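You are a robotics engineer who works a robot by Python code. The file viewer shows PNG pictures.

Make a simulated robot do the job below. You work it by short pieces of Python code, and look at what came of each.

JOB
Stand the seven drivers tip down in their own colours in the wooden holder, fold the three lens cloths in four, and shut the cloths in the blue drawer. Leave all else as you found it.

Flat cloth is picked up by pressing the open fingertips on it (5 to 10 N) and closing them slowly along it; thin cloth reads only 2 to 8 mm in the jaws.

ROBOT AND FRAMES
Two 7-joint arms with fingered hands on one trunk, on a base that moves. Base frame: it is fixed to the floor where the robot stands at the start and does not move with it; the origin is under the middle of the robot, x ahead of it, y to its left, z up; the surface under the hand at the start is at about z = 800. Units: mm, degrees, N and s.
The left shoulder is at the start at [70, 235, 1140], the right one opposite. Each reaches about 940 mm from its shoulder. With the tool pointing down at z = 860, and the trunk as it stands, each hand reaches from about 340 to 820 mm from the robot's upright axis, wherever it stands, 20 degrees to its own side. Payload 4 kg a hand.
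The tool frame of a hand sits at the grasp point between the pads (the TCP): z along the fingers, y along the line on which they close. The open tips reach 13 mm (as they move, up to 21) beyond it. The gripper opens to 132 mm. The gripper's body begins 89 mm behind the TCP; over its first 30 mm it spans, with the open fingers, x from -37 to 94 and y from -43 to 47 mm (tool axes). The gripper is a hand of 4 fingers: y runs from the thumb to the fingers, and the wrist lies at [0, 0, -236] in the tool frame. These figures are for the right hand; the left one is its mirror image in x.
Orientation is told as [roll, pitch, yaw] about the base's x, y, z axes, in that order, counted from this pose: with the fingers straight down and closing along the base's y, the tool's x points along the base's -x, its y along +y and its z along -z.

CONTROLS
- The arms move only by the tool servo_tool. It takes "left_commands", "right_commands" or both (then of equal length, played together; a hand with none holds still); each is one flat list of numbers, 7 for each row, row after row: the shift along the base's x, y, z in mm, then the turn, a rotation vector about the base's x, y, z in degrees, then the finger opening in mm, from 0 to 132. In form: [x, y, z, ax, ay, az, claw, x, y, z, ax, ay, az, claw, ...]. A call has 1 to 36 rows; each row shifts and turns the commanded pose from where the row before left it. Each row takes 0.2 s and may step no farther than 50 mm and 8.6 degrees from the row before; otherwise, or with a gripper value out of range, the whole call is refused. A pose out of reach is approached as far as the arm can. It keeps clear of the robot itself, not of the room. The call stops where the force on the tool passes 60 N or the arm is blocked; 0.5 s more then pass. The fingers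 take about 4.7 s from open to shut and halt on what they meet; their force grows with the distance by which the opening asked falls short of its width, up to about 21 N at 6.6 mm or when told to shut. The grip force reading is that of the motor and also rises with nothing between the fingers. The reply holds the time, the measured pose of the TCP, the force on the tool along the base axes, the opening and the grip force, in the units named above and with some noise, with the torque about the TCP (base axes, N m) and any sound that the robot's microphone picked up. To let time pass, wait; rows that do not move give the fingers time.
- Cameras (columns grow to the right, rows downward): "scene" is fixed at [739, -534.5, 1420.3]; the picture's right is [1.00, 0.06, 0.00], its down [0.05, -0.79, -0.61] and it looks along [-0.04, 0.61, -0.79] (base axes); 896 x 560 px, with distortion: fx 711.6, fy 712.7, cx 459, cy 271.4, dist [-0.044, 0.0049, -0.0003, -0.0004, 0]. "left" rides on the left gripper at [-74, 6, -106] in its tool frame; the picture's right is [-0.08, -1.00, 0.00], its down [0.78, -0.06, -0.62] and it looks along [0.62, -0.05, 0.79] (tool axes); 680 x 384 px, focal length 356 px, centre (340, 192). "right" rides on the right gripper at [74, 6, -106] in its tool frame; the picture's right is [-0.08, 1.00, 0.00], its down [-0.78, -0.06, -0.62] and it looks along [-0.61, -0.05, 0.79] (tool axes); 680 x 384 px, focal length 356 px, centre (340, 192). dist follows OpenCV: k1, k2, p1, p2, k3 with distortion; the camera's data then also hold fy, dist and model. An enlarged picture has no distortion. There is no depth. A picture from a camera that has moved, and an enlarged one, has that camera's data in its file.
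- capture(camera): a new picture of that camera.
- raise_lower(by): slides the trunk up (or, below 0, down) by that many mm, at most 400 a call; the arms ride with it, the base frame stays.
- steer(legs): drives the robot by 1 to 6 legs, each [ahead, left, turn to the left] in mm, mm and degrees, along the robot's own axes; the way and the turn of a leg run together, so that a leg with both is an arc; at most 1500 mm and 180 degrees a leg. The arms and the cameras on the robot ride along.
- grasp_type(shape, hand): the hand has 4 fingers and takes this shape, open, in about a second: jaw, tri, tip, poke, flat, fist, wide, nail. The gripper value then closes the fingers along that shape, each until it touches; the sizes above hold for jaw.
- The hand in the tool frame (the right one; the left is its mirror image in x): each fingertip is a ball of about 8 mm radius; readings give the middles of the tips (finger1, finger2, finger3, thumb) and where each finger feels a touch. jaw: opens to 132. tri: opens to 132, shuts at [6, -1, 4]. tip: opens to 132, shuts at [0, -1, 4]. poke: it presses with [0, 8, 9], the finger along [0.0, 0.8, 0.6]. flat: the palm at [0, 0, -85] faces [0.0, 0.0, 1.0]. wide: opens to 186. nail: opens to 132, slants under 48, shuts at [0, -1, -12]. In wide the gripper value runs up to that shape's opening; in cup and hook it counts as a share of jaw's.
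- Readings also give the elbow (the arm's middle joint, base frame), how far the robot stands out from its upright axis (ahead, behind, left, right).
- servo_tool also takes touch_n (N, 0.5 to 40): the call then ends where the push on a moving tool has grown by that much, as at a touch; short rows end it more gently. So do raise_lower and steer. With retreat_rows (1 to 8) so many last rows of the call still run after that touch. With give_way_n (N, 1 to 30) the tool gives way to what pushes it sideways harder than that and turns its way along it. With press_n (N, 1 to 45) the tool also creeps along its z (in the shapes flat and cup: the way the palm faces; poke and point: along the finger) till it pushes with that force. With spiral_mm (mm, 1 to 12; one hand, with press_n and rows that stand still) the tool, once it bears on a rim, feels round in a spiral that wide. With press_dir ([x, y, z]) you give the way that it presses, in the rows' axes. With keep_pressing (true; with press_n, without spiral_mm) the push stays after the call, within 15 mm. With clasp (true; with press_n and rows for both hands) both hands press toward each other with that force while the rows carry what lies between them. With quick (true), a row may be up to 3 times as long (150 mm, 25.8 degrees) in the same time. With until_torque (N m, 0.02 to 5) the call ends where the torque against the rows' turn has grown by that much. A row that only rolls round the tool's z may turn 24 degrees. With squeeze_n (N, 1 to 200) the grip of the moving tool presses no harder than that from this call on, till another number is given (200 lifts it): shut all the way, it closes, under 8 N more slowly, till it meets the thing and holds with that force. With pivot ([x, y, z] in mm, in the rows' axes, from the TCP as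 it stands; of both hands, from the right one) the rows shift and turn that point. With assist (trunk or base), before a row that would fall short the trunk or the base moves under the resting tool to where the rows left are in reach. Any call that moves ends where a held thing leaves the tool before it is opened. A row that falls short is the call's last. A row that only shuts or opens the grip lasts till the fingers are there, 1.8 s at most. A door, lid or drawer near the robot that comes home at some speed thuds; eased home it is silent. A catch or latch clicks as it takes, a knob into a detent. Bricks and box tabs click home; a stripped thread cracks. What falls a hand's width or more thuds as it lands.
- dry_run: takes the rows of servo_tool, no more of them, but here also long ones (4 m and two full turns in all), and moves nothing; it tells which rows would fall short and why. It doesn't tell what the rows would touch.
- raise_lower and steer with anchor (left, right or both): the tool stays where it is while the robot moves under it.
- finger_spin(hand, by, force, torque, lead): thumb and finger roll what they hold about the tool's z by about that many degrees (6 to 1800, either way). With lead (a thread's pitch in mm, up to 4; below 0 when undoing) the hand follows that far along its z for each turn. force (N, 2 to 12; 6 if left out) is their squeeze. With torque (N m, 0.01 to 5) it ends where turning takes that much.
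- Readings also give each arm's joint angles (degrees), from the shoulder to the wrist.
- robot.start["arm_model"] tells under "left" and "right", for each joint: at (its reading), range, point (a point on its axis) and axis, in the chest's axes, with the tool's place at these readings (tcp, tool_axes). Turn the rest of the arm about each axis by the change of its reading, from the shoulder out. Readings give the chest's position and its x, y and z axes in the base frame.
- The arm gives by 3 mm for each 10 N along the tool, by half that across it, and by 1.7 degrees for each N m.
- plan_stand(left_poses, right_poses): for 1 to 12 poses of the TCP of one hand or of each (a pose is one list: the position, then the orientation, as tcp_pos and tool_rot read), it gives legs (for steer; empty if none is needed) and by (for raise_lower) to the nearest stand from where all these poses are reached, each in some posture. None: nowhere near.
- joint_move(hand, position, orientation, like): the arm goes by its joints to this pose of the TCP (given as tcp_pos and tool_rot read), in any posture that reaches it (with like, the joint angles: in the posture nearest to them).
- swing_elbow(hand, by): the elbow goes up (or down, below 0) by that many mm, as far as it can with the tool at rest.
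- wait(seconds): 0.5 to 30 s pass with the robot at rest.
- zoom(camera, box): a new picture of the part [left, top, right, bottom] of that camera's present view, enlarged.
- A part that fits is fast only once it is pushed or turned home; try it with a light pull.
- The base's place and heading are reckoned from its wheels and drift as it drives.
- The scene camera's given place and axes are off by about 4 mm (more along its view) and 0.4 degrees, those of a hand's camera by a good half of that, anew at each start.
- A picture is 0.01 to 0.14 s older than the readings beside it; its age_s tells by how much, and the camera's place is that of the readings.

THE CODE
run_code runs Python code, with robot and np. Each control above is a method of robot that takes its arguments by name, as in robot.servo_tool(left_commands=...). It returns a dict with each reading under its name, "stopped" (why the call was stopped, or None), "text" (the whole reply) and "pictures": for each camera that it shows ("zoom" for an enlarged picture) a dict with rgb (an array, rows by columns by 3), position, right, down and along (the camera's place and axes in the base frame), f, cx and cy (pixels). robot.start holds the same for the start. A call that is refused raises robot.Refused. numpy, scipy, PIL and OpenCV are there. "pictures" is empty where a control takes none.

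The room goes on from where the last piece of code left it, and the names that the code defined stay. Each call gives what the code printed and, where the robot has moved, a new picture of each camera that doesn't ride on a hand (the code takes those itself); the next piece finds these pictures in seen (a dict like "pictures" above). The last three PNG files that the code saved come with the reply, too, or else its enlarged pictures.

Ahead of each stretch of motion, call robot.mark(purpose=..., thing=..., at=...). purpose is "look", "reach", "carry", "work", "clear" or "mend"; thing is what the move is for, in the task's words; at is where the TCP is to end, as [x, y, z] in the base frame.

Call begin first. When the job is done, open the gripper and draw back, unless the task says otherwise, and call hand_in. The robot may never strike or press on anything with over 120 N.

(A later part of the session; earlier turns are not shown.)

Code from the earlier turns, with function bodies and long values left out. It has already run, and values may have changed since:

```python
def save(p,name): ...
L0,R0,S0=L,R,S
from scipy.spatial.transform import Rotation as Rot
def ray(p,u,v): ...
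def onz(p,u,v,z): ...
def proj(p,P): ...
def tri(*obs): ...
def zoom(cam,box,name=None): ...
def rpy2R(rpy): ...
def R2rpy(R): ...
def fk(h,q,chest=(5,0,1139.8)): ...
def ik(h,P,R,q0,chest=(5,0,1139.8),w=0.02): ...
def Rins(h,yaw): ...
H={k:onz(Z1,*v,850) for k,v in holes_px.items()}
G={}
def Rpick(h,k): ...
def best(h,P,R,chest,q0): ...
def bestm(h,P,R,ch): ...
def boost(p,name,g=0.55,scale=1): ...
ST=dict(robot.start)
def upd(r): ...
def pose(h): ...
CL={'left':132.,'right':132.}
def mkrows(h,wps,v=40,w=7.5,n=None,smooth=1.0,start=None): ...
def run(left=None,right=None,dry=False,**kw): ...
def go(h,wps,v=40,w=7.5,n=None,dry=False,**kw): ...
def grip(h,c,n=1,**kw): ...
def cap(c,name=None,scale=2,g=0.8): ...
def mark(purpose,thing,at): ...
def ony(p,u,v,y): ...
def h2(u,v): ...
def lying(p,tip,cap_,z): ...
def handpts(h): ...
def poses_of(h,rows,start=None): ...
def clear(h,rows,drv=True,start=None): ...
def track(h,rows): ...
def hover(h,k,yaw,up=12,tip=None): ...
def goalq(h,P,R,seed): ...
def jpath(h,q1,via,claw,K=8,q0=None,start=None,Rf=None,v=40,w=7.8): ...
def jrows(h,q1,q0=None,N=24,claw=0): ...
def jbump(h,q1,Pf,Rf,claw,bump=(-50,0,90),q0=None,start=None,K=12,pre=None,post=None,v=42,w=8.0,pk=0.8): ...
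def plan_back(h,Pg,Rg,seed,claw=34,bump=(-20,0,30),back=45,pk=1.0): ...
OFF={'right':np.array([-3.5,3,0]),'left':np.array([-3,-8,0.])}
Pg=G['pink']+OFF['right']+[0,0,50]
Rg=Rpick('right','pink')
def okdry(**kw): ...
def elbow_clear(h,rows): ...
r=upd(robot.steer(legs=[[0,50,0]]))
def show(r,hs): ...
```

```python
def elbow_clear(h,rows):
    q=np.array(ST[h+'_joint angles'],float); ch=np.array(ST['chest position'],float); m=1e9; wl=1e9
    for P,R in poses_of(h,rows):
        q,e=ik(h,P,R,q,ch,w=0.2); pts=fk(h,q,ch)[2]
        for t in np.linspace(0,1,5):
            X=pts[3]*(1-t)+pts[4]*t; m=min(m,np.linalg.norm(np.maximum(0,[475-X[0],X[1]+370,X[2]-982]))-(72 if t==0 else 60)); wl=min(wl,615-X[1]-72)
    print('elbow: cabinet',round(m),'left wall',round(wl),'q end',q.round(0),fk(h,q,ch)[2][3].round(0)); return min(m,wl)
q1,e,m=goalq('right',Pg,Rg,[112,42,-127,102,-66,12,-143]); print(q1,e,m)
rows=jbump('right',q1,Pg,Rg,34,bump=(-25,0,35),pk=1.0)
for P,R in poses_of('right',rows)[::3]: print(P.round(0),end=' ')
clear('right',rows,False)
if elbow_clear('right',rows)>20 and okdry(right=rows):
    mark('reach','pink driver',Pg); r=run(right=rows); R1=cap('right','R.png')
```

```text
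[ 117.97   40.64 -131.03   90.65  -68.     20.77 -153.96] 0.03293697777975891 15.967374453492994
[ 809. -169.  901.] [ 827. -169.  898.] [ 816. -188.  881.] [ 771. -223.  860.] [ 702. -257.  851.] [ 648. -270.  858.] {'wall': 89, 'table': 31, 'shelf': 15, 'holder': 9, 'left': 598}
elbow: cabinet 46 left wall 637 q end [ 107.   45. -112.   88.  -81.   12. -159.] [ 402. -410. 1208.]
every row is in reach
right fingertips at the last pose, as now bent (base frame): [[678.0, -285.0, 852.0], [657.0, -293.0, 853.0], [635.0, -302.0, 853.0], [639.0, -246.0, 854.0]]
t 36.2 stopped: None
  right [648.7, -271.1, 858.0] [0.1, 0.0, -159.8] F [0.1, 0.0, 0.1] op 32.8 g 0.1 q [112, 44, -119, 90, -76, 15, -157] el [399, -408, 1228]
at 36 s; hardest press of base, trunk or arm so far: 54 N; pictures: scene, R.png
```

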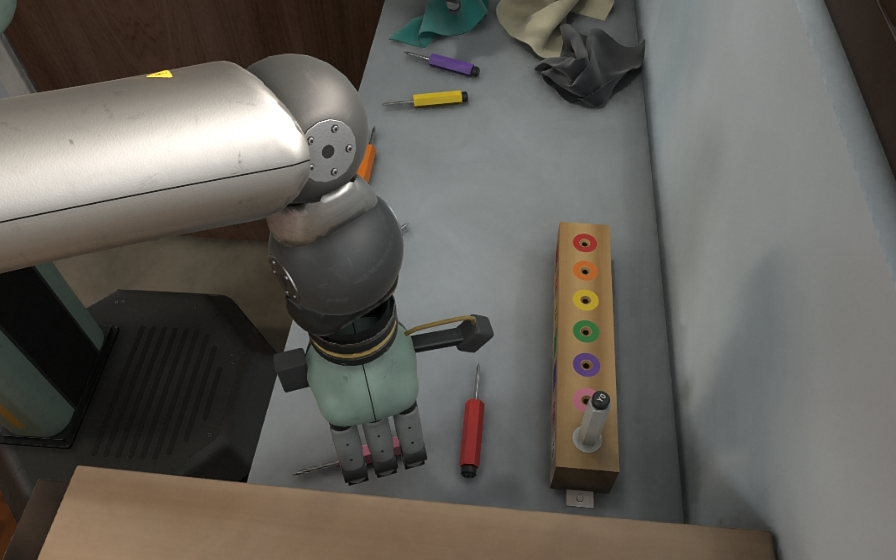

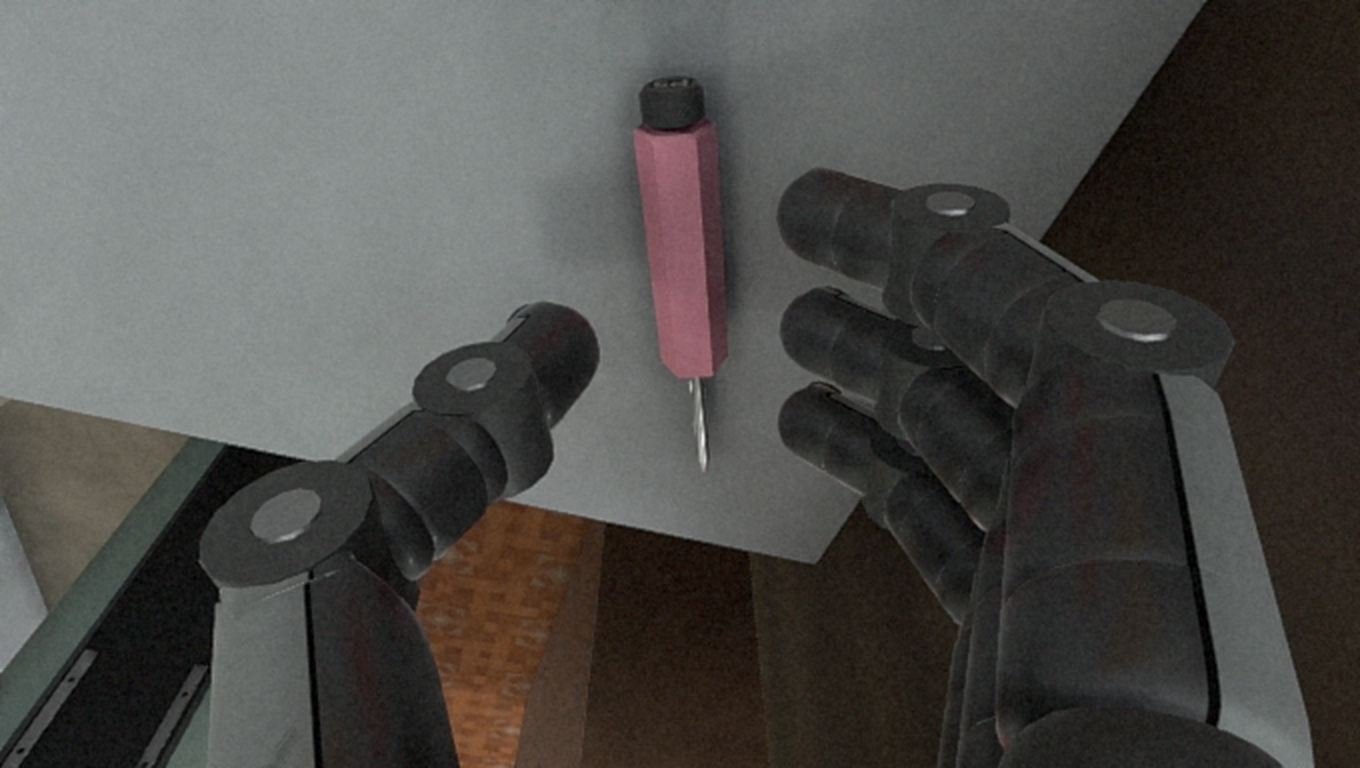

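```python
def pick(h,k,p,tip,cap_,z=808,ztouch=814):
    g,a=lying(p,tip,cap_,z); R=rpy2R([0,0,a if h=='right' else a-180]); g=g+R[:,1]*1.0
    mark('reach',k+' driver',[g[0],g[1],ztouch])
    r=go(h,[([g[0],g[1],ztouch+8],R,CL[h])],v=20)
    if r['stopped']: return False
    r=run(**{h:[[0,0,-3,0,0,0,CL[h]]]*6},touch_n=2.5)
    r=grip(h,0,2,squeeze_n=16); return 11<r[h+'_opening']<18
print(pick('right','pink',R1,(704,472),(671,85)))
R2=cap('right','R.png')
HO={'right':np.array([-3.7,5.2,-4.]),'left':np.array([-3.,-3,-2.])}
def hover(h,k,yaw,up=12,tip=None):
    R=Rins(h,yaw); t=np.array(tip if tip is not None else [-81 if h=='right' else 81,-1.7,7.])
    return H[k]+HO[h]+[0,0,up]-R@t,R
def plan_carry(h,k,yaw,seed,bump,up=12,pk=0.8,lift=30):
    Pf,Rf=hover(h,k,yaw,up); P,R=pose(h); ch=np.array(ST['chest position'],float)
    P1=P+[0,0,lift]; q0,_=ik(h,P1,R,np.array(ST[h+'_joint angles'],float),ch,w=0.1)
    q1,e,m=goalq(h,Pf,Rf,seed); print(q1.round(0),round(e,1),round(m))
    rows=jbump(h,q1,Pf,Rf,0,bump=bump,q0=q0,pre=[(P1,R,0)],pk=pk)
    for P,R in poses_of(h,rows)[::3]: print(P.round(0),end=' ')
    print(len(rows)); clear(h,rows)
    dn=np.vstack([rows,[[0,0,-28,0,0,0,0]]*2]); elbow_clear(h,dn); okdry(**{h:dn}); return rows,Pf
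rows,Pf=plan_carry('right','pink',-40,[80,27,-114,82,-7,-98,-144],(-40,20,60))
```

```text
len 114.3 ang -159.7 g [ 647.98 -271.09  808.  ]
t 37.5 stopped: None
  right [647.8, -271.6, 821.7] [0.1, 0.0, -159.9] F [0.0, 0.0, 0.1] op 32.8 g 0.1 q [111, 43, -124, 90, -70, 14, -155] el [404, -405, 1220]
t 38.8 stopped: stopped in row 4 (right hand): the force on the tool changed by as much as was asked; the commanded pose now lies on the row's line, as far along as the tool got
  right [648.2, -271.6, 815.7] [0.1, 0.1, -159.9] F [-0.1, 0.0, 0.3] op 33.3 g 0.0 q [110, 43, -124, 90, -70, 14, -155] el [405, -404, 1217]
t 40.4 stopped: None
  right [648.2, -271.7, 815.6] [0.1, 0.0, -159.9] F [-0.2, 0.1, 0.2] op 14.0 g 15.6 q [110, 43, -124, 90, -70, 14, -155] el [405, -404, 1217]
   ['left_mean force: [0.01, 0.3, 0.05]', 'right_mean force: [-0.2, -0.02, 0.6]', 'right_touch: [[22.7, 7.9, 6.8], [-0.7, 8.3, 7.1], [-22.9, 8.5, 6.3], [0.5, -9.2, 6.1]]']
True
[  83.   31. -108.   88.  -13.  -99. -144.] 0.0 16
[ 648. -272.  830.] [ 701. -245.  870.] [ 772. -211.  900.] [ 825. -192.  929.] [ 843. -198.  945.] [ 827. -221.  941.] 17
{'wall': 72, 'table': 15, 'shelf': 14, 'holder': 6, 'left': 626}
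elbow: cabinet 28 left wall 640 q end [  76.   24. -101.   76.  -54.  -99. -106.] [ 464. -296. 1055.]
every row is in reach
right fingertips at the last pose, as now bent (base frame): [[818.0, -238.0, 907.0], [818.0, -238.0, 884.0], [818.0, -238.0, 861.0], [836.0, -213.0, 884.0]]
at 40 s; hardest press of base, trunk or arm so far: 54 N; pictures: scene, R.png
```

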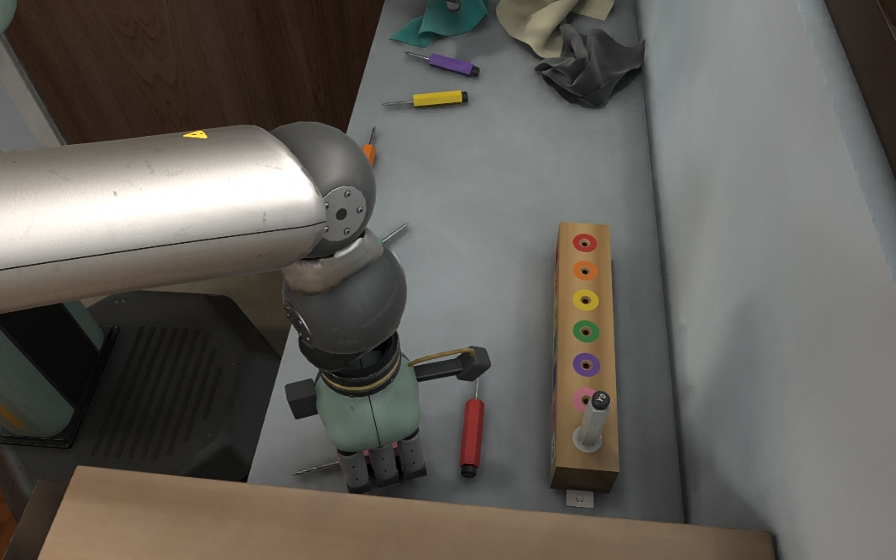

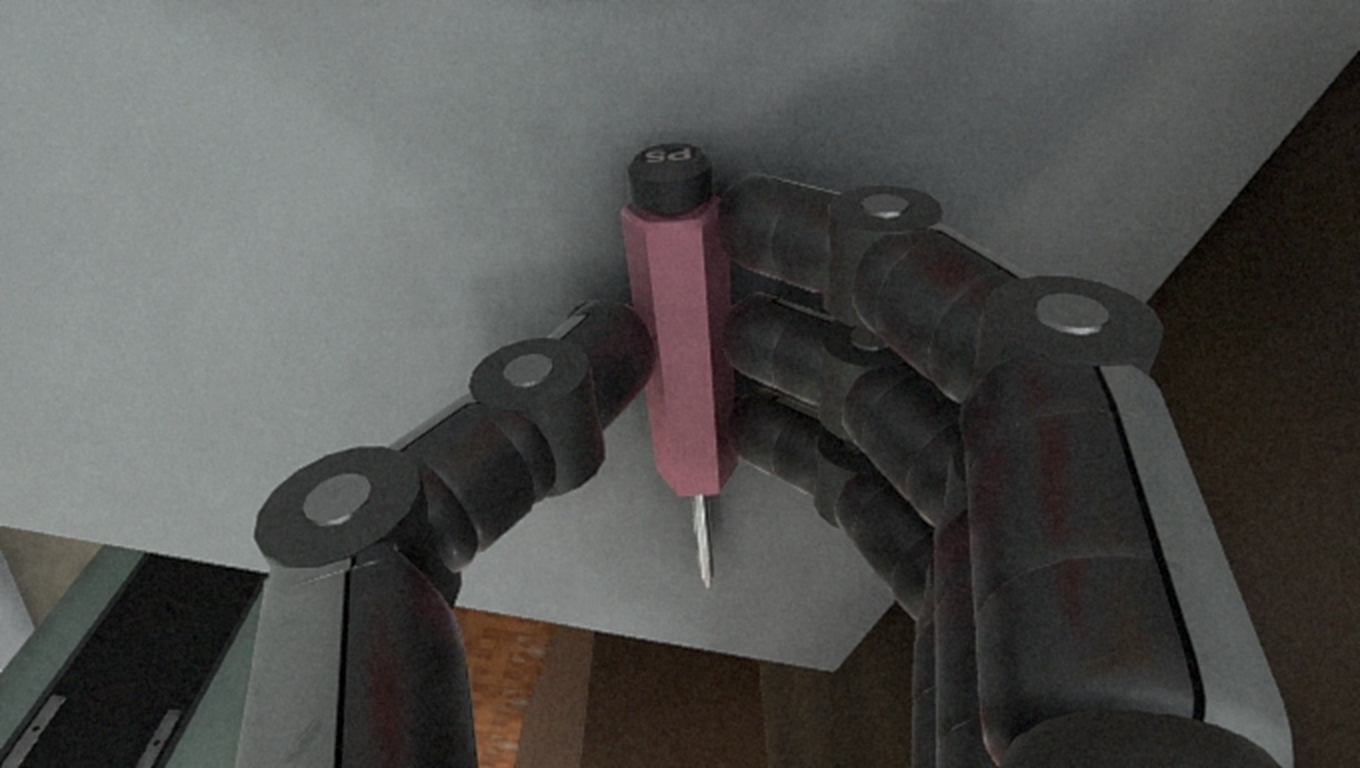

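```python
rows,Pf=plan_carry('right','pink',-40,[80,27,-114,82,-7,-98,-144],(-40,20,65),up=18)
def shots(h,k):
    u,v=proj(S0,H[k]); Z=zoom('scene',[u-50,v-45,u+50,v+25],'z1.png'); Zr=zoom(h,[280,250,420,350],'z2.png'); return Z,Zr
if okdry(right=rows):
    mark('carry','pink driver',Pf); r=run(right=rows); Z,Zr=shots('right','pink')
```

```text
[  83.   31. -108.   89.  -14.  -99. -144.] 0.0 16
[ 648. -272.  830.] [ 701. -244.  874.] [ 772. -210.  907.] [ 824. -191.  937.] [ 842. -197.  953.] [ 827. -221.  947.] 17
{'wall': 73, 'table': 15, 'shelf': 14, 'holder': 12, 'left': 626}
elbow: cabinet 27 left wall 639 q end [  75.   24. -100.   76.  -57.  -99. -105.] [ 463. -297. 1055.]
every row is in reach
right fingertips at the last pose, as now bent (base frame): [[818.0, -238.0, 913.0], [818.0, -238.0, 890.0], [818.0, -238.0, 867.0], [836.0, -213.0, 889.0]]
every row is in reach
right fingertips at the last pose, as now bent (base frame): [[818.0, -238.0, 969.0], [818.0, -238.0, 946.0], [818.0, -238.0, 923.0], [836.0, -213.0, 945.0]]
t 44.4 stopped: None
  right [823.4, -223.6, 945.3] [84.8, 89.5, -135.1] F [0.1, -0.1, -0.6] op 13.5 g 16.4 q [74, 27, -86, 82, -66, -104, -108] el [456, -315, 1055]
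   ['right_touch: [[23.0, 7.4, 7.1], [-0.4, 7.9, 7.1], [-23.7, 7.9, 6.8], [0.7, -10.7, 6.3]]']
at 44 s; hardest press of base, trunk or arm so far: 54 N; pictures: scene, z1.png, z2.png
```

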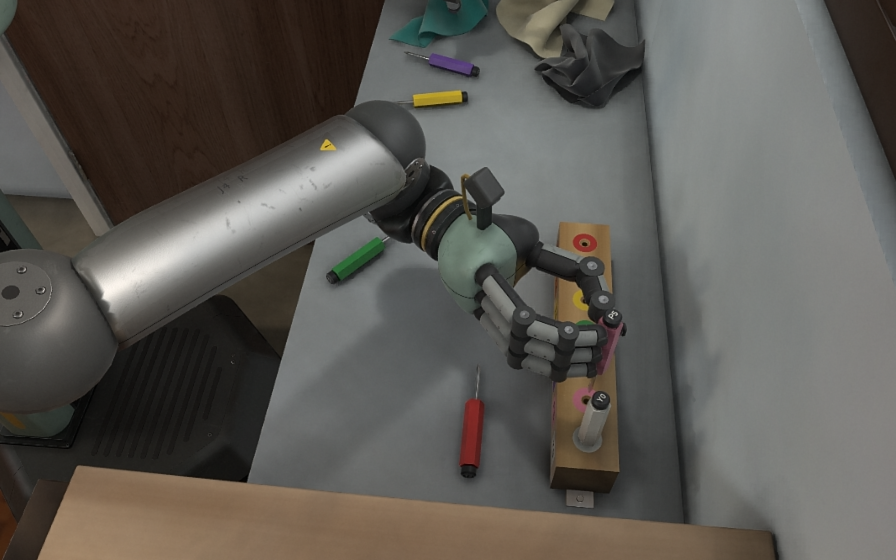

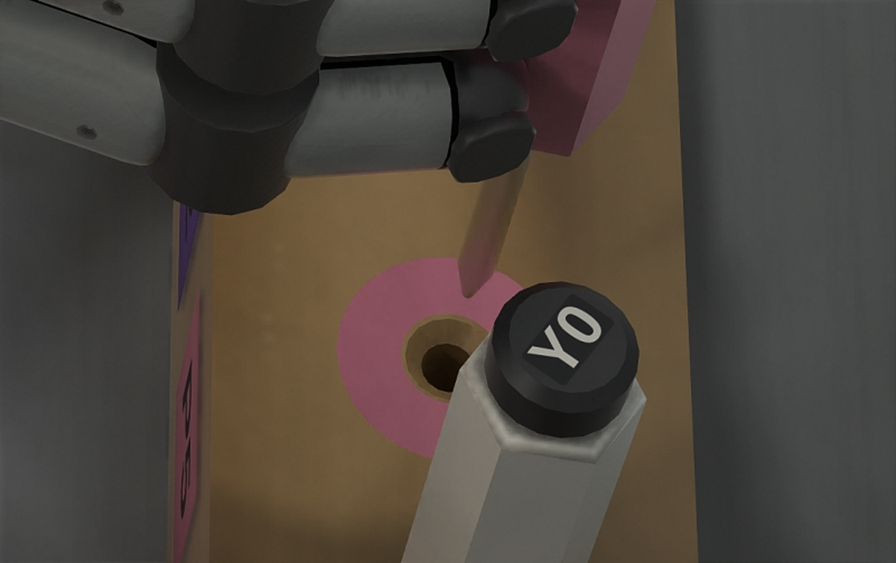

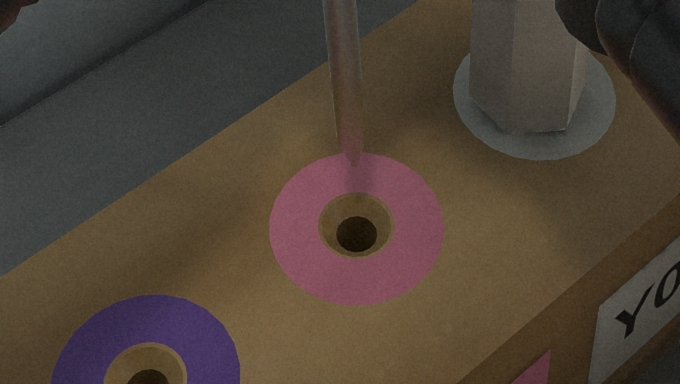

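```python
def align(h,hz,hr,tz,tr):
    hole,e1=tri((Z,*hz),(Zr,*hr)); tip,e2=tri((Z,*tz),(Zr,*tr)); d=hole-tip; print('d',d,e1,e2); return d
d=align('right',(449,358),(356,226),(467,297),(354,166))
def insert(h,d,n=10):
    rows=[[d[0]*0.6,d[1]*0.6,-3,0,0,0,0],[d[0]*0.4,d[1]*0.4,-4,0,0,0,0]]+[[0,0,-5,0,0,0,0]]*n
    return run(**{h:rows},touch_n=4)
r=insert('right',d,4)
el=np.array(r['right_elbow']); ec=np.linalg.norm(np.maximum(0,[475-el[0],el[1]+370,el[2]-982])); print(ec)
if not r['stopped'] and ec>88: r=run(right=[[0,0,-5,0,0,0,0]]*8,touch_n=4)
R5=cap('right','R.png')
```

```text
d [  0.19   0.19 -14.55] [1.54, 1.54] [1.66, 1.66]
t 46.2 stopped: None
  right [823.5, -223.2, 918.3] [85.4, 89.5, -134.5] F [0.1, -0.4, -0.4] op 13.5 g 16.0 q [74, 25, -91, 80, -65, -103, -104] el [459, -306, 1052]
   ['right_touch: [[23.3, 8.6, 7.3], [0.0, 7.7, 6.9], [-23.2, 7.7, 6.8], [0.1, -10.0, 6.2]]']
96.21034247938205
t 48.3 stopped: stopped in row 8 (right hand): the force on the tool changed by as much as was asked; the commanded pose now lies on the row's line, as far along as the tool got
  right [823.5, -223.8, 888.3] [82.2, 89.5, -137.7] F [-0.2, -0.7, 0.4] op 12.7 g 4.7 q [74, 23, -97, 76, -64, -101, -100] el [463, -294, 1049]
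   ['right_touch: [[22.7, 6.7, 8.2], [0.0, 7.0, 8.8], [-22.5, 7.7, 8.3], [-0.1, -10.1, 7.9]]']
at 48 s; hardest press of base, trunk or arm so far: 54 N; pictures: scene, R.png
```

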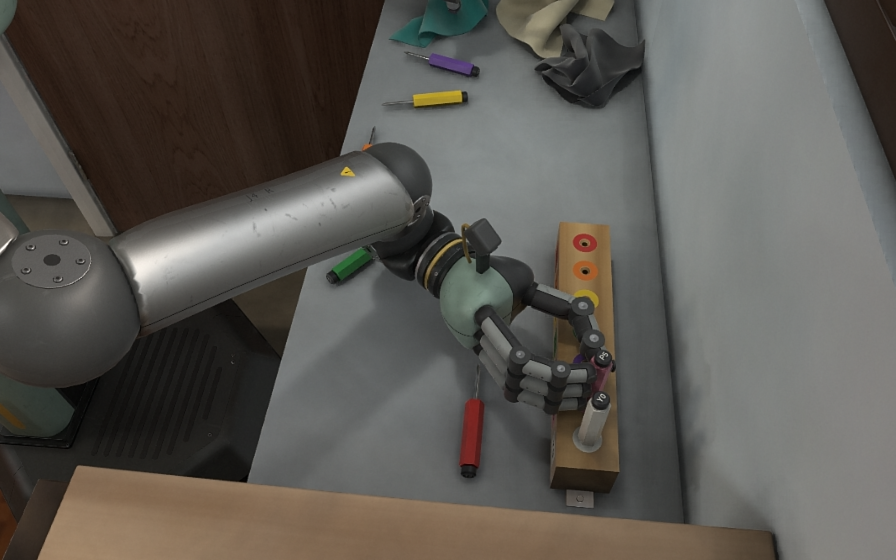

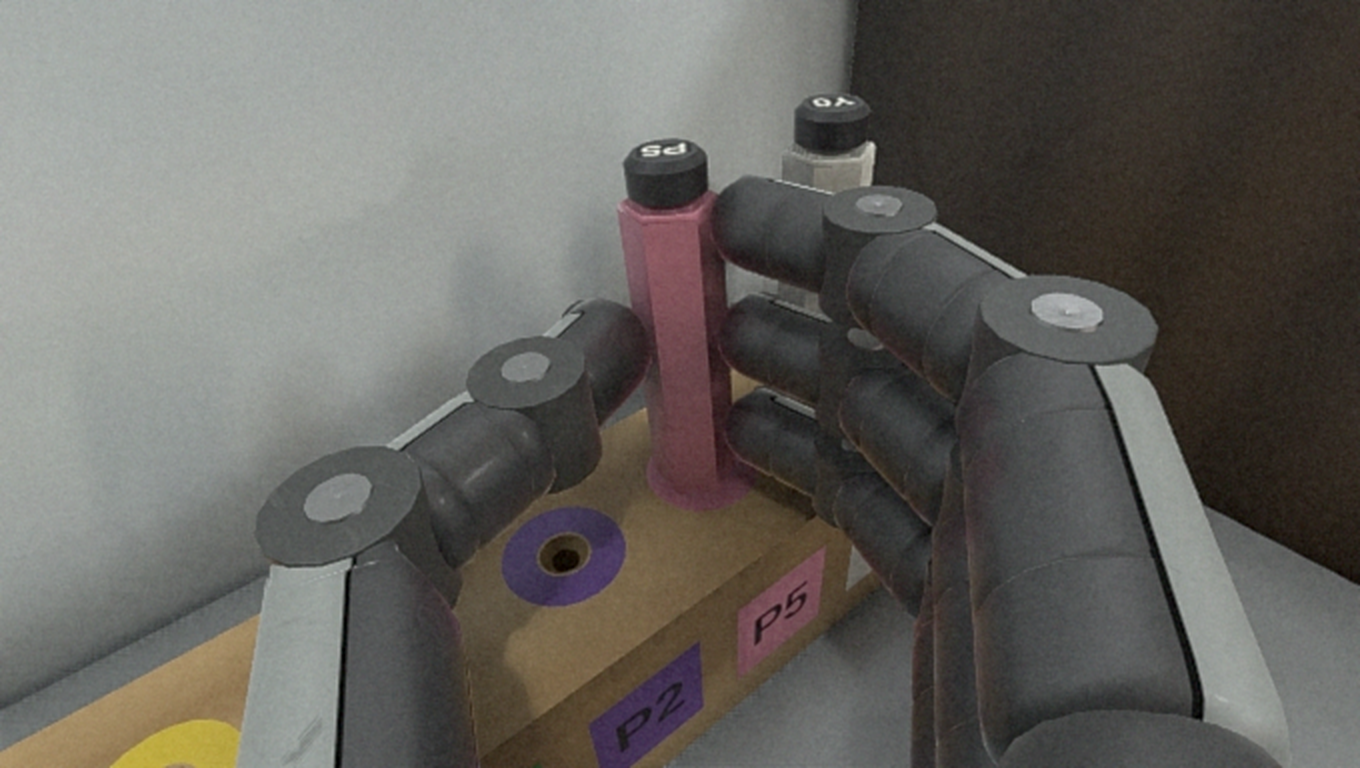

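```python
STAND=['white','pink']
def drv_clear(h,rows,skip=3):
    s=1 if h=='right' else -1; m=1e9
    pts=handpts(h)+[(np.array([s*x,y,z],float),9) for x in (-23,0,23) for y,z in ((23,5),(36,-5))]+[(np.array([0,-25,4.]),9)]
    if CL[h]==0 and skip==0: pts+=[(np.array([-s*x,0,7.]),r) for x,r in ((84,1),(62,2),(40,9),(15,9))]
    for P,R in poses_of(h,rows)[skip:]:
        for p,r in pts:
            X=P+R@p
            for k in STAND:
                c=H[k]+HO[h]; m=min(m,np.hypot(max(0,np.linalg.norm(X[:2]-c[:2])-10),max(0,X[2]-c[2]-75))-r)
    print('standing drivers',round(m)); return m
def plan_back(h,Pg,Rg,seed,claw=33,bump=(-20,0,30),back=35,up=22,pk=1.0):
    P,R=pose(h); P1=P-R[:,2]*back+[0,0,up]; ch=np.array(ST['chest position'],float)
    q0,_=ik(h,P1,R,np.array(ST[h+'_joint angles'],float),ch,w=0.1)
    q1,e,m=goalq(h,Pg,Rg,seed); print(q1.round(0),round(e,1),round(m))
    c=CL[h]; CL[h]=27
    rows=jbump(h,q1,Pg,Rg,claw,bump=bump,q0=q0,pre=[(P-R[:,2]*back*0.55+[0,0,up*0.35],R,27),(P1,R,27)],pk=pk)
    for P,R in poses_of(h,rows)[::3]: print(P.round(0),end=' ')
    print(len(rows)); clear(h,rows,drv=False); drv_clear(h,rows,2); elbow_clear(h,rows); CL[h]=c
    return rows,okdry(**{h:rows})
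Pg=G['green']+OFF['right']+[0,0,50]; Rg=Rpick('right','green')
rows,ok=plan_back('right',Pg,Rg,[112,23,-124,111,-60,11,36],bump=(-50,0,50))
```

```text
[ 118.   20. -124.  103.  -61.   20.   32.] 0.0 23
[ 813. -215.  894.] [ 798. -170.  915.] [ 788. -122.  918.] [762. -75. 914.] [724. -41. 901.] [679. -29. 882.] [634. -35. 866.] [595. -52. 859.] 23
{'wall': 95, 'table': 21, 'shelf': 110, 'holder': 29, 'left': 574}
standing drivers 28
elbow: cabinet -7 left wall 615 q end [  12.   -4.  -16.  123.    0. -112. -122.] [ 248. -155.  810.]
right hand would fall short: row 18, 19, 20, 21, 22, 23 (row 18: joint 6 at its end (1 is at the shoulder); short by 13.0 mm and 6.0 degrees; another posture of the arm reaches the last pose; with assist the robot looks for a place from which the rows are in reach)
right fingertips at the last pose, as now bent (base frame): [[565.0, -62.0, 854.0], [581.0, -45.0, 854.0], [596.0, -28.0, 854.0], [603.0, -65.0, 855.0]]
at 48 s; hardest press of base, trunk or arm so far: 54 N; pictures: scene
```

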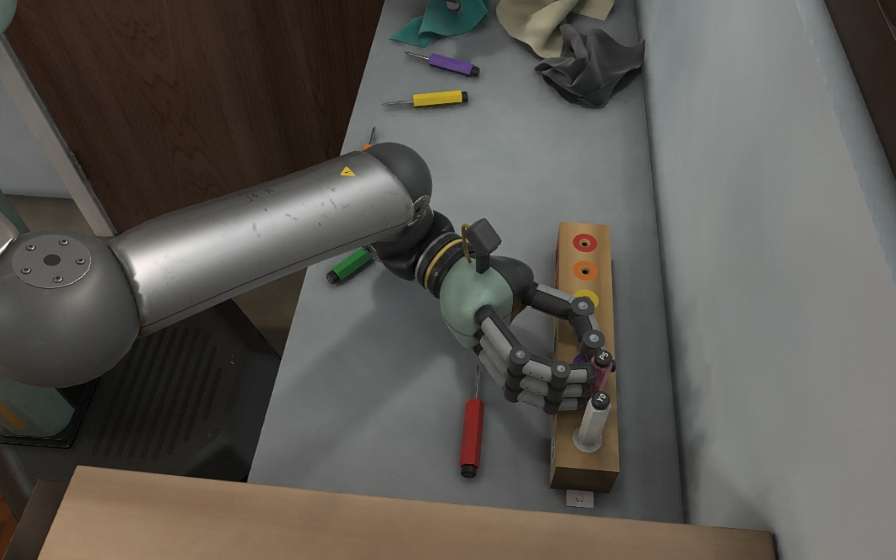

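```python
def release(h,k,back=38,up=50):
    P,R=pose(h); P1=P-R[:,2]*back+[0,0,up]; c=CL[h]; CL[h]=27
    rows=mkrows(h,[(P-R[:,2]*back*0.6+[0,0,up*0.25],R,27),(P1,R,33)],v=22); CL[h]=c
    if elbow_clear(h,rows)>10 and okdry(**{h:rows}):
        mark('clear',k+' driver',P1); grip(h,27,1); return run(**{h:rows})
r=release('right','pink')
def jcheck(h,Pg,Rg,seed,drv=False):
    q1,e,m=goalq(h,Pg,Rg,seed); print(q1.round(0),round(e,1),round(m))
    rows,ps=jrows(h,q1)
    for p in ps[::3]: print(p[0].round(0),p[2][3].round(0),end=' | ')
    print(); clear(h,rows,drv); drv_clear(h,rows,0)
    print('elbow',min(round(np.linalg.norm(np.maximum(0,[475-p[2][3][0],p[2][3][1]+370,p[2][3][2]-982]))-72) for p in ps), 615-72-max(p[2][3][1] for p in ps)); return q1
q1=jcheck('right',Pg+[0,0,25],Rg,[112,23,-124,111,-60,11,36])
```

```text
elbow: cabinet 5 left wall 630 q end [  68.   26.  -81.   87.  -64. -111. -113.] [ 448. -312. 1026.]
[ 121.   20. -124.  104.  -61.   24.   32.] 0.0 23
[ 821. -223.  894.] [ 463. -294. 1051.] | [ 837. -186.  885.] [ 471. -292. 1082.] | [ 840. -146.  877.] [ 476. -289. 1114.] | [ 827. -109.  868.] [ 478. -287. 1146.] | [800. -78. 862.] [ 476. -285. 1179.] | [760. -56. 858.] [ 472. -283. 1211.] | [710. -46. 859.] [ 464. -282. 1242.] | [653. -46. 867.] [ 453. -280. 1273.] | [591. -54. 883.] [ 439. -278. 1303.] | 
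{'wall': 73, 'table': 18, 'shelf': 108, 'holder': -8, 'left': 591}
standing drivers -9
elbow 31 821.317333847797
at 48 s; hardest press of base, trunk or arm so far: 54 N; pictures: none, as the robot has not moved
```

```python
def pitchdown(R,a):
    z=R[:,2]; ax=np.cross([0,0,1.],z); ax/=np.linalg.norm(ax); return Rot.from_rotvec(ax*np.radians(a)).as_matrix()@R
def rz(a): return Rot.from_euler('z',a,degrees=True).as_matrix()
h='right'; P,R=pose(h)
for back,up,pd,yw in [(38,30,15,0),(45,40,25,0),(45,40,25,15),(45,40,15,15),(45,40,0,20),(50,50,35,10)]:
    P1=P-R[:,2]*back+[0,0,up]; R1_=rz(yw)@pitchdown(R,pd); CL[h]=27
    rows=mkrows(h,[(P-R[:,2]*18+[0,0,6],R,27),(P1,R1_,33)],v=22); print(back,up,pd,yw,R1_[:,2]); drv_clear(h,rows,2); CL[h]=0
    elbow_clear(h,rows); okdry(right=rows)
```

```text
38 30 15 0 [ 0.74 -0.62 -0.26]
standing drivers 11
elbow: cabinet -2 left wall 631 q end [  59.   26.  -62.   89.  -66. -105. -125.] [ 431. -314.  991.]
every row is in reach
right fingertips at the last pose, as now bent (base frame): [[794.0, -216.0, 940.0], [790.0, -212.0, 918.0], [785.0, -209.0, 895.0], [808.0, -189.0, 918.0]]
45 40 25 0 [ 0.69 -0.58 -0.42]
standing drivers 8
elbow: cabinet -2 left wall 630 q end [  51.   21.  -41.   92.  -66. -106. -140.] [ 417. -292.  953.]
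every row is in reach
right fingertips at the last pose, as now bent (base frame): [[792.0, -214.0, 948.0], [784.0, -208.0, 927.0], [777.0, -201.0, 906.0], [803.0, -184.0, 927.0]]
45 40 25 15 [ 0.82 -0.38 -0.42]
standing drivers 9
elbow: cabinet -7 left wall 632 q end [  62.   34.  -58.   99.  -81.  -84. -120.] [ 421. -356. 1016.]
every row is in reach
right fingertips at the last pose, as now bent (base frame): [[796.0, -212.0, 948.0], [787.0, -208.0, 927.0], [779.0, -205.0, 906.0], [799.0, -181.0, 927.0]]
45 40 15 15 [ 0.88 -0.41 -0.26]
standing drivers 11
elbow: cabinet 12 left wall 631 q end [  76.   36.  -84.  101.  -73.  -86. -107.] [ 436. -364. 1073.]
every row is in reach
right fingertips at the last pose, as now bent (base frame): [[793.0, -211.0, 950.0], [788.0, -209.0, 927.0], [782.0, -206.0, 905.0], [800.0, -181.0, 928.0]]
45 40 0 20 [ 0.94 -0.34 -0.  ]
standing drivers 11
elbow: cabinet 22 left wall 631 q end [  92.   29. -120.   99.  -69.  -92.  -83.] [ 463. -327. 1141.]
every row is in reach
right fingertips at the last pose, as now bent (base frame): [[789.0, -209.0, 952.0], [789.0, -209.0, 929.0], [789.0, -209.0, 906.0], [798.0, -180.0, 929.0]]
50 50 35 10 [ 0.71 -0.41 -0.57]
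standing drivers 8
elbow: cabinet -6 left wall 631 q end [  44.   14.  -18.   96.  -75. -103. -157.] [ 402. -257.  918.]
every row is in reach
right fingertips at the last pose, as now bent (base frame): [[794.0, -211.0, 955.0], [782.0, -205.0, 936.0], [771.0, -198.0, 917.0], [796.0, -178.0, 936.0]]
at 48 s; hardest press of base, trunk or arm so far: 54 N; pictures: scene
```

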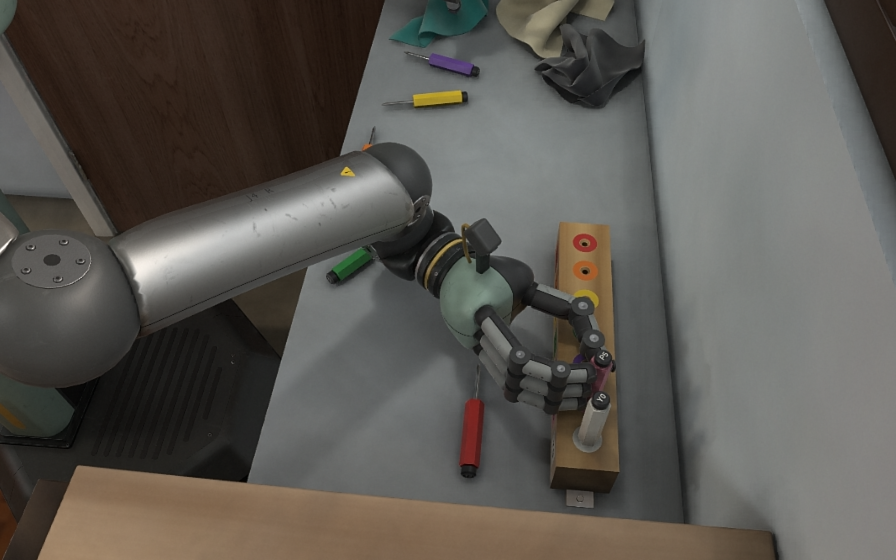

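```python
def trackq(h,rows):
    q=np.array(ST[h+'_joint angles'],float); ch=np.array(ST['chest position'],float)
    for P,R in poses_of(h,rows): q,e=ik(h,P,R,q,ch,w=0.2)
    return q
def plan_back(h,Pg,Rg,seed,claw=33,bump=(-20,0,30),back=45,up=40,yw=30,side=15,pk=1.0):
    P,R=pose(h); P1=P-R[:,2]*back+[0,side,up]; R1_=rz(yw)@R
    c=CL[h]; CL[h]=27; pre=[(P-R[:,2]*18+[0,0,6],rz(yw*0.12)@R,27),(P1,R1_,27)]
    q0=trackq(h,mkrows(h,pre,v=15,w=4)); print('q0',q0.round(0))
    q1,e,m=goalq(h,Pg,Rg,seed); print(q1.round(0),round(e,1),round(m))
    rows=jbump(h,q1,Pg,Rg,claw,bump=bump,q0=q0,pre=pre,pk=pk)
    for P,R in poses_of(h,rows)[::3]: print(P.round(0),end=' ')
    print(len(rows)); clear(h,rows,drv=False); drv_clear(h,rows,2); ec=elbow_clear(h,rows); CL[h]=c
    return rows,okdry(**{h:rows}) and ec>15
rows,ok=plan_back('right',Pg,Rg,[112,23,-124,111,-60,11,36],bump=(-30,0,35)); print(ok)
```

```text
q0 [ 106.   17. -144.  104.  -60.  -84.  -70.]
[ 118.   20. -124.  103.  -61.   20.   32.] 0.0 23
[ 813. -215.  893.] [ 793. -188.  920.] [ 778. -182.  917.] [ 755. -177.  901.] [ 724. -162.  884.] [ 689. -137.  868.] [ 649. -104.  857.] [608. -69. 856.] 24
{'wall': 99, 'table': 20, 'shelf': 107, 'holder': 28, 'left': 602}
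standing drivers 17
elbow: cabinet 27 left wall 593 q end [ 103.   25. -103.  100.  -81.   10.   26.] [ 464. -306. 1209.]
every row is in reach
right fingertips at the last pose, as now bent (base frame): [[565.0, -62.0, 854.0], [580.0, -45.0, 854.0], [596.0, -28.0, 854.0], [603.0, -65.0, 855.0]]
True
at 48 s; hardest press of base, trunk or arm so far: 54 N; pictures: scene
```

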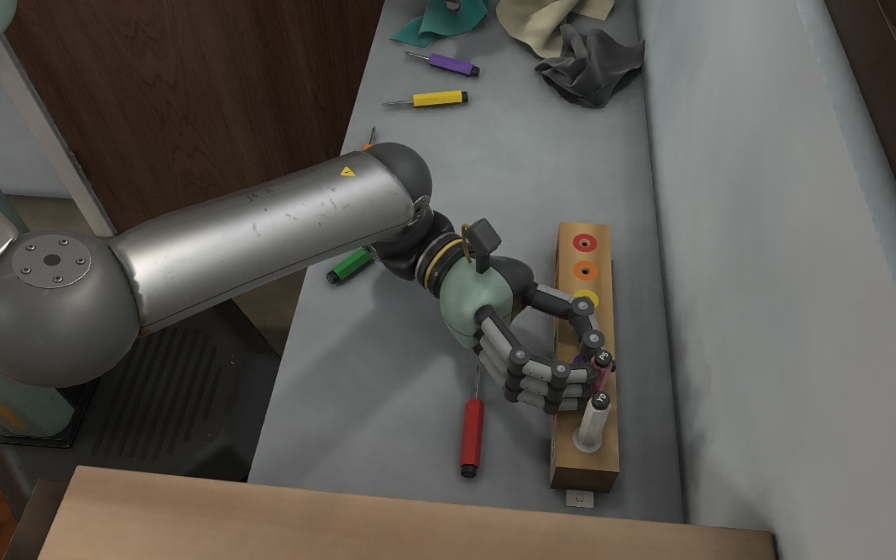

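```python
mark('clear','pink driver',pose('right')[0]-pose('right')[1][:,2]*45)
grip('right',27,1)
mark('reach','green driver (right hand), purple driver (left hand)',Pg)
rl=mkrows('left',[([679,295,884],None,33),([678,291,858],Rpick('left','purple'),33)],v=10)
r=run(right=rows,left=rl)
R1=cap('right','R.png'); L1=cap('left','L.png')
```

```text
t 50.3 stopped: None
  right [823.2, -223.3, 889.3] [80.5, 89.5, -139.4] F [0.1, -0.4, -0.3] op 25.5 g 0.0 q [74, 24, -96, 76, -64, -101, -101] el [462, -295, 1049]
   ['left_mean force: [0.07, 0.2, 0.16]', 'right_mean force: [0.07, -0.4, 0.08]']
t 55.8 stopped: None
  left [678.0, 291.2, 857.9] [-0.2, 0.1, -19.7] F [-0.1, 0.3, 0.0] op 33.8 g 0.1 q [112, 31, -122, 84, -71, 21, -148] el [439, 443, 1243]
  right [590.2, -53.2, 859.3] [0.0, 0.4, 48.6] F [0.1, -0.3, 0.1] op 33.0 g 0.1 q [113, 23, -116, 103, -70, 17, 30] el [454, -293, 1259]
at 56 s; hardest press of base, trunk or arm so far: 54 N; pictures: scene, R.png, L.png
```

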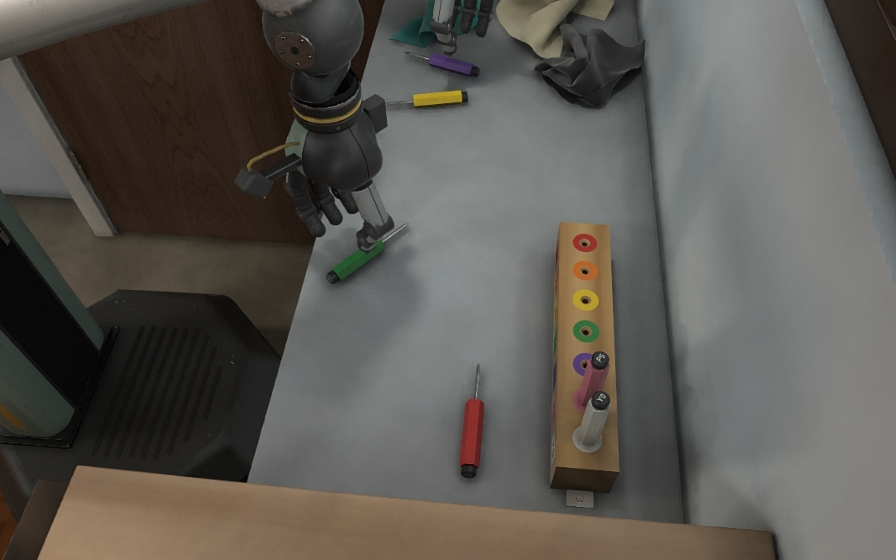

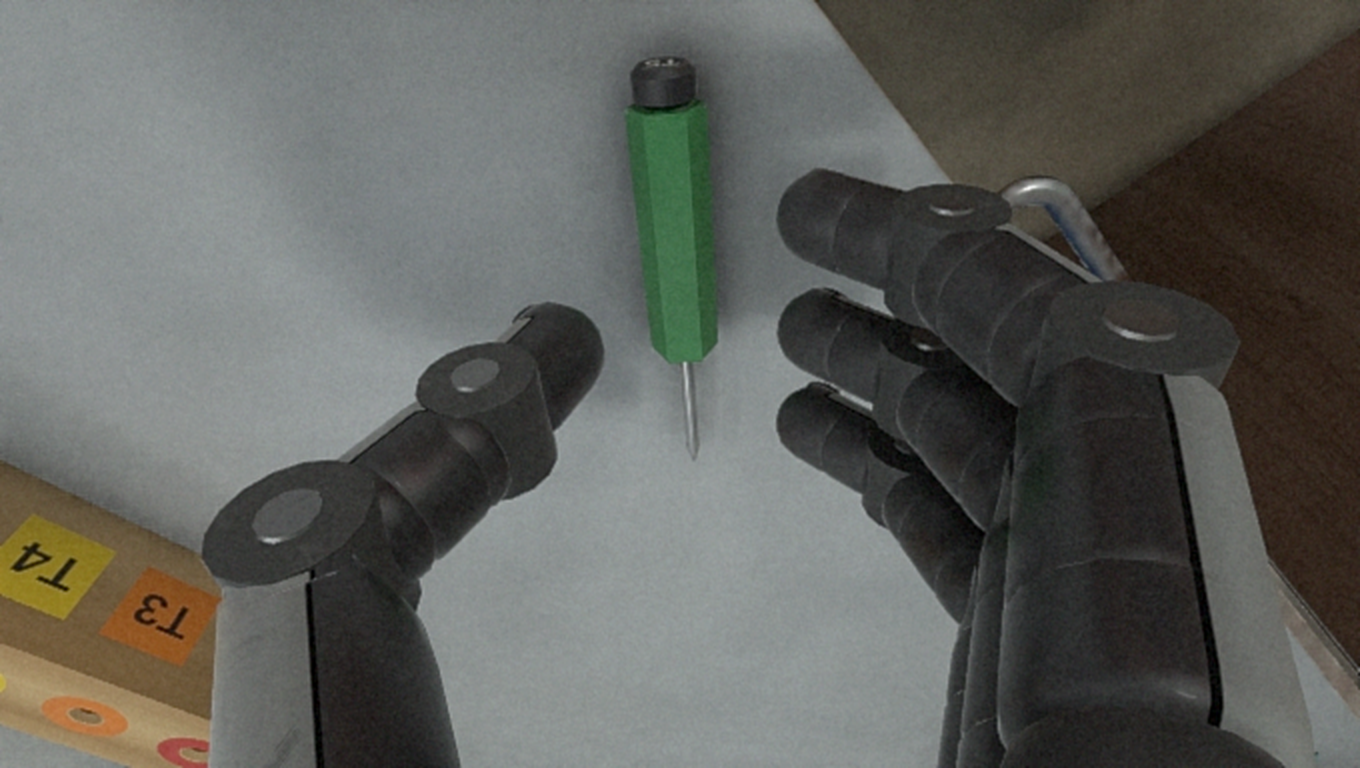

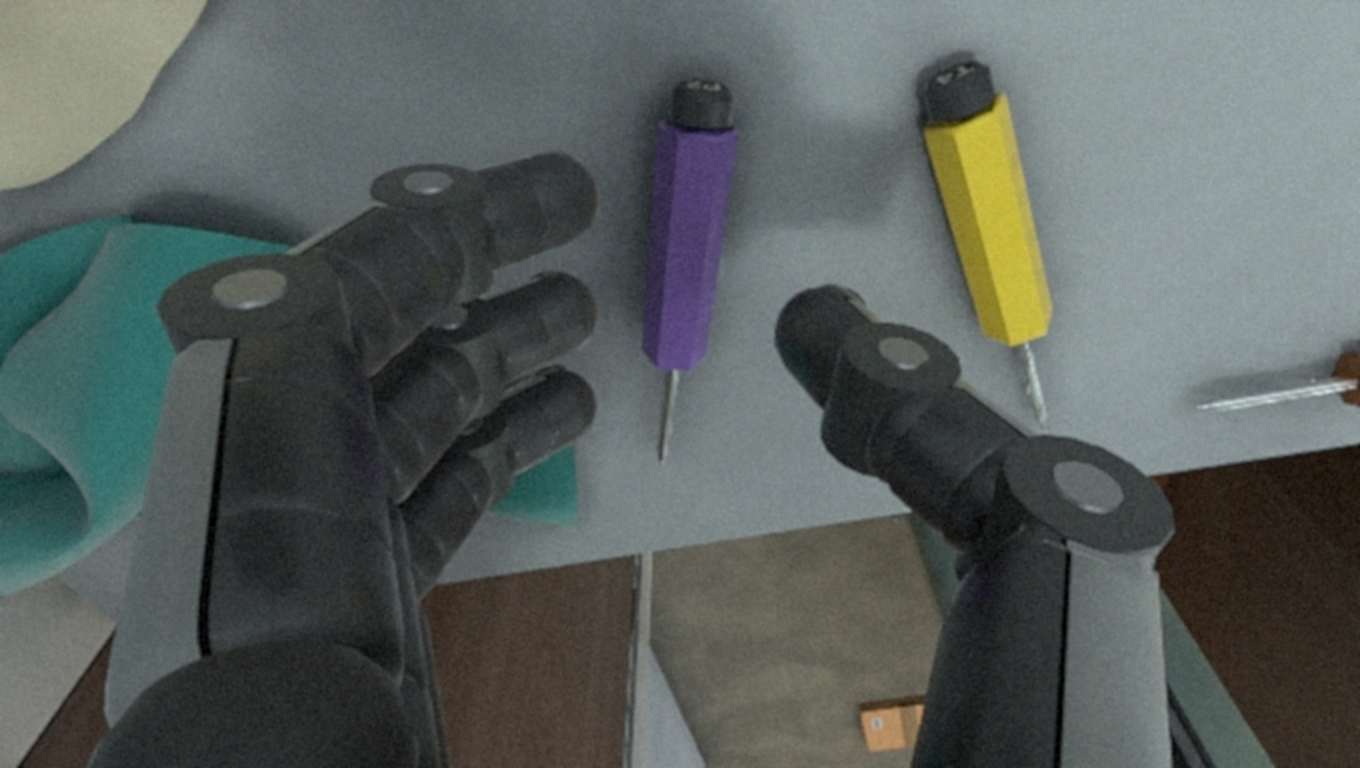

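```python
def lying(p,tip,cap_,z):
    A=onz(p,*h2(*tip),z);B=onz(p,*h2(*cap_),z);d=(A-B);Ln=np.linalg.norm(d);d/=Ln
    g=(A+B)/2-d*22.5
    print('len',round(Ln,1),'ang',round(np.degrees(np.arctan2(d[1],d[0])),1),'g',g)
    return g,np.degrees(np.arctan2(d[1],d[0]))
Rhandle=R1
print(pick('right','green',R1,(694,461),(663,65)))
print(pick('left','purple',L1,(662,463),(702,87),z=809,ztouch=816))
R2=cap('right','R.png'); L2=cap('left','L.png')
```

```text
len 113.9 ang 48.0 g [591.06 -53.49 808.  ]
t 57.0 stopped: None
  right [590.2, -53.4, 821.4] [-0.3, 0.1, 48.1] F [0.1, 0.0, 0.1] op 33.0 g 0.2 q [109, 22, -117, 103, -67, 13, 30] el [463, -292, 1236]
t 58.4 stopped: stopped in row 4 (right hand): the force on the tool changed by as much as was asked; the commanded pose now lies on the row's line, as far along as the tool got
  right [589.8, -52.9, 814.7] [0.1, -0.2, 48.1] F [-0.1, 0.0, 0.3] op 33.8 g 0.1 q [108, 23, -117, 102, -67, 12, 30] el [464, -293, 1231]
t 60.5 stopped: None
  right [589.9, -52.9, 815.1] [0.1, -0.3, 48.1] F [-0.1, 0.0, 1.1] op 13.8 g 16.4 q [108, 23, -117, 102, -67, 12, 30] el [464, -293, 1231]
   ['left_mean force: [0.16, 0.41, 0.46]', 'right_mean force: [0.02, -0.05, 0.72]', 'right_touch: [[22.9, 9.4, 7.3], [-0.6, 9.0, 7.3], [-23.2, 7.1, 7.1], [-0.7, -10.0, 6.4]]']
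True
len 109.4 ang 159.5 g [676.78 290.61 809.  ]
t 61.5 stopped: None
  left [677.3, 292.0, 823.8] [-0.1, -0.1, -20.7] F [-0.2, 0.1, 0.1] op 33.8 g 0.0 q [109, 31, -123, 84, -68, 18, -149] el [443, 444, 1225]
   ['right_touch: [[22.7, 9.2, 6.5], [-0.4, 7.7, 7.4], [-23.3, 6.9, 6.8], [0.0, -8.8, 6.1]]']
t 63.1 stopped: stopped in row 5 (left hand): the force on the tool changed by as much as was asked; the commanded pose now lies on the row's line, as far along as the tool got
  left [676.7, 291.5, 812.9] [-0.2, -0.1, -20.7] F [-0.3, 0.2, 0.9] op 33.8 g 0.1 q [108, 31, -123, 84, -68, 17, -149] el [445, 444, 1219]
   ['left_touch: [-, -, [28.4, 23.9, 14.4], [5.3, -29.9, 15.2]]', 'right_touch: [[23.3, 9.1, 7.5], [0.5, 7.7, 6.9], [-23.0, 6.9, 6.9], [-0.4, -9.9, 5.9]]']
t 65.5 stopped: None
  left [676.9, 291.5, 813.1] [-0.2, -0.2, -20.7] F [-0.3, 0.1, 2.3] op 13.3 g 15.9 q [108, 31, -123, 84, -67, 17, -149] el [445, 444, 1219]
   ['left_mean force: [-0.17, 0.09, 1.27]', 'left_touch: [[-23.6, 7.6, 7.3], [1.1, 7.5, 6.7], [22.7, 8.5, 6.9], [0.1, -8.8, 7.0]]', 'right_mean force: [-0.22, -0.07, 1.07]', 'right_touch: [[23.3, 8.9, 6.7], [0.5, 8.3, 7.2], [-22.8, 7.6, 6.1], [0.0, -10.4, 6.0]]']
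True
at 65 s; hardest press of base, trunk or arm so far: 54 N; pictures: scene, R.png, L.png
```

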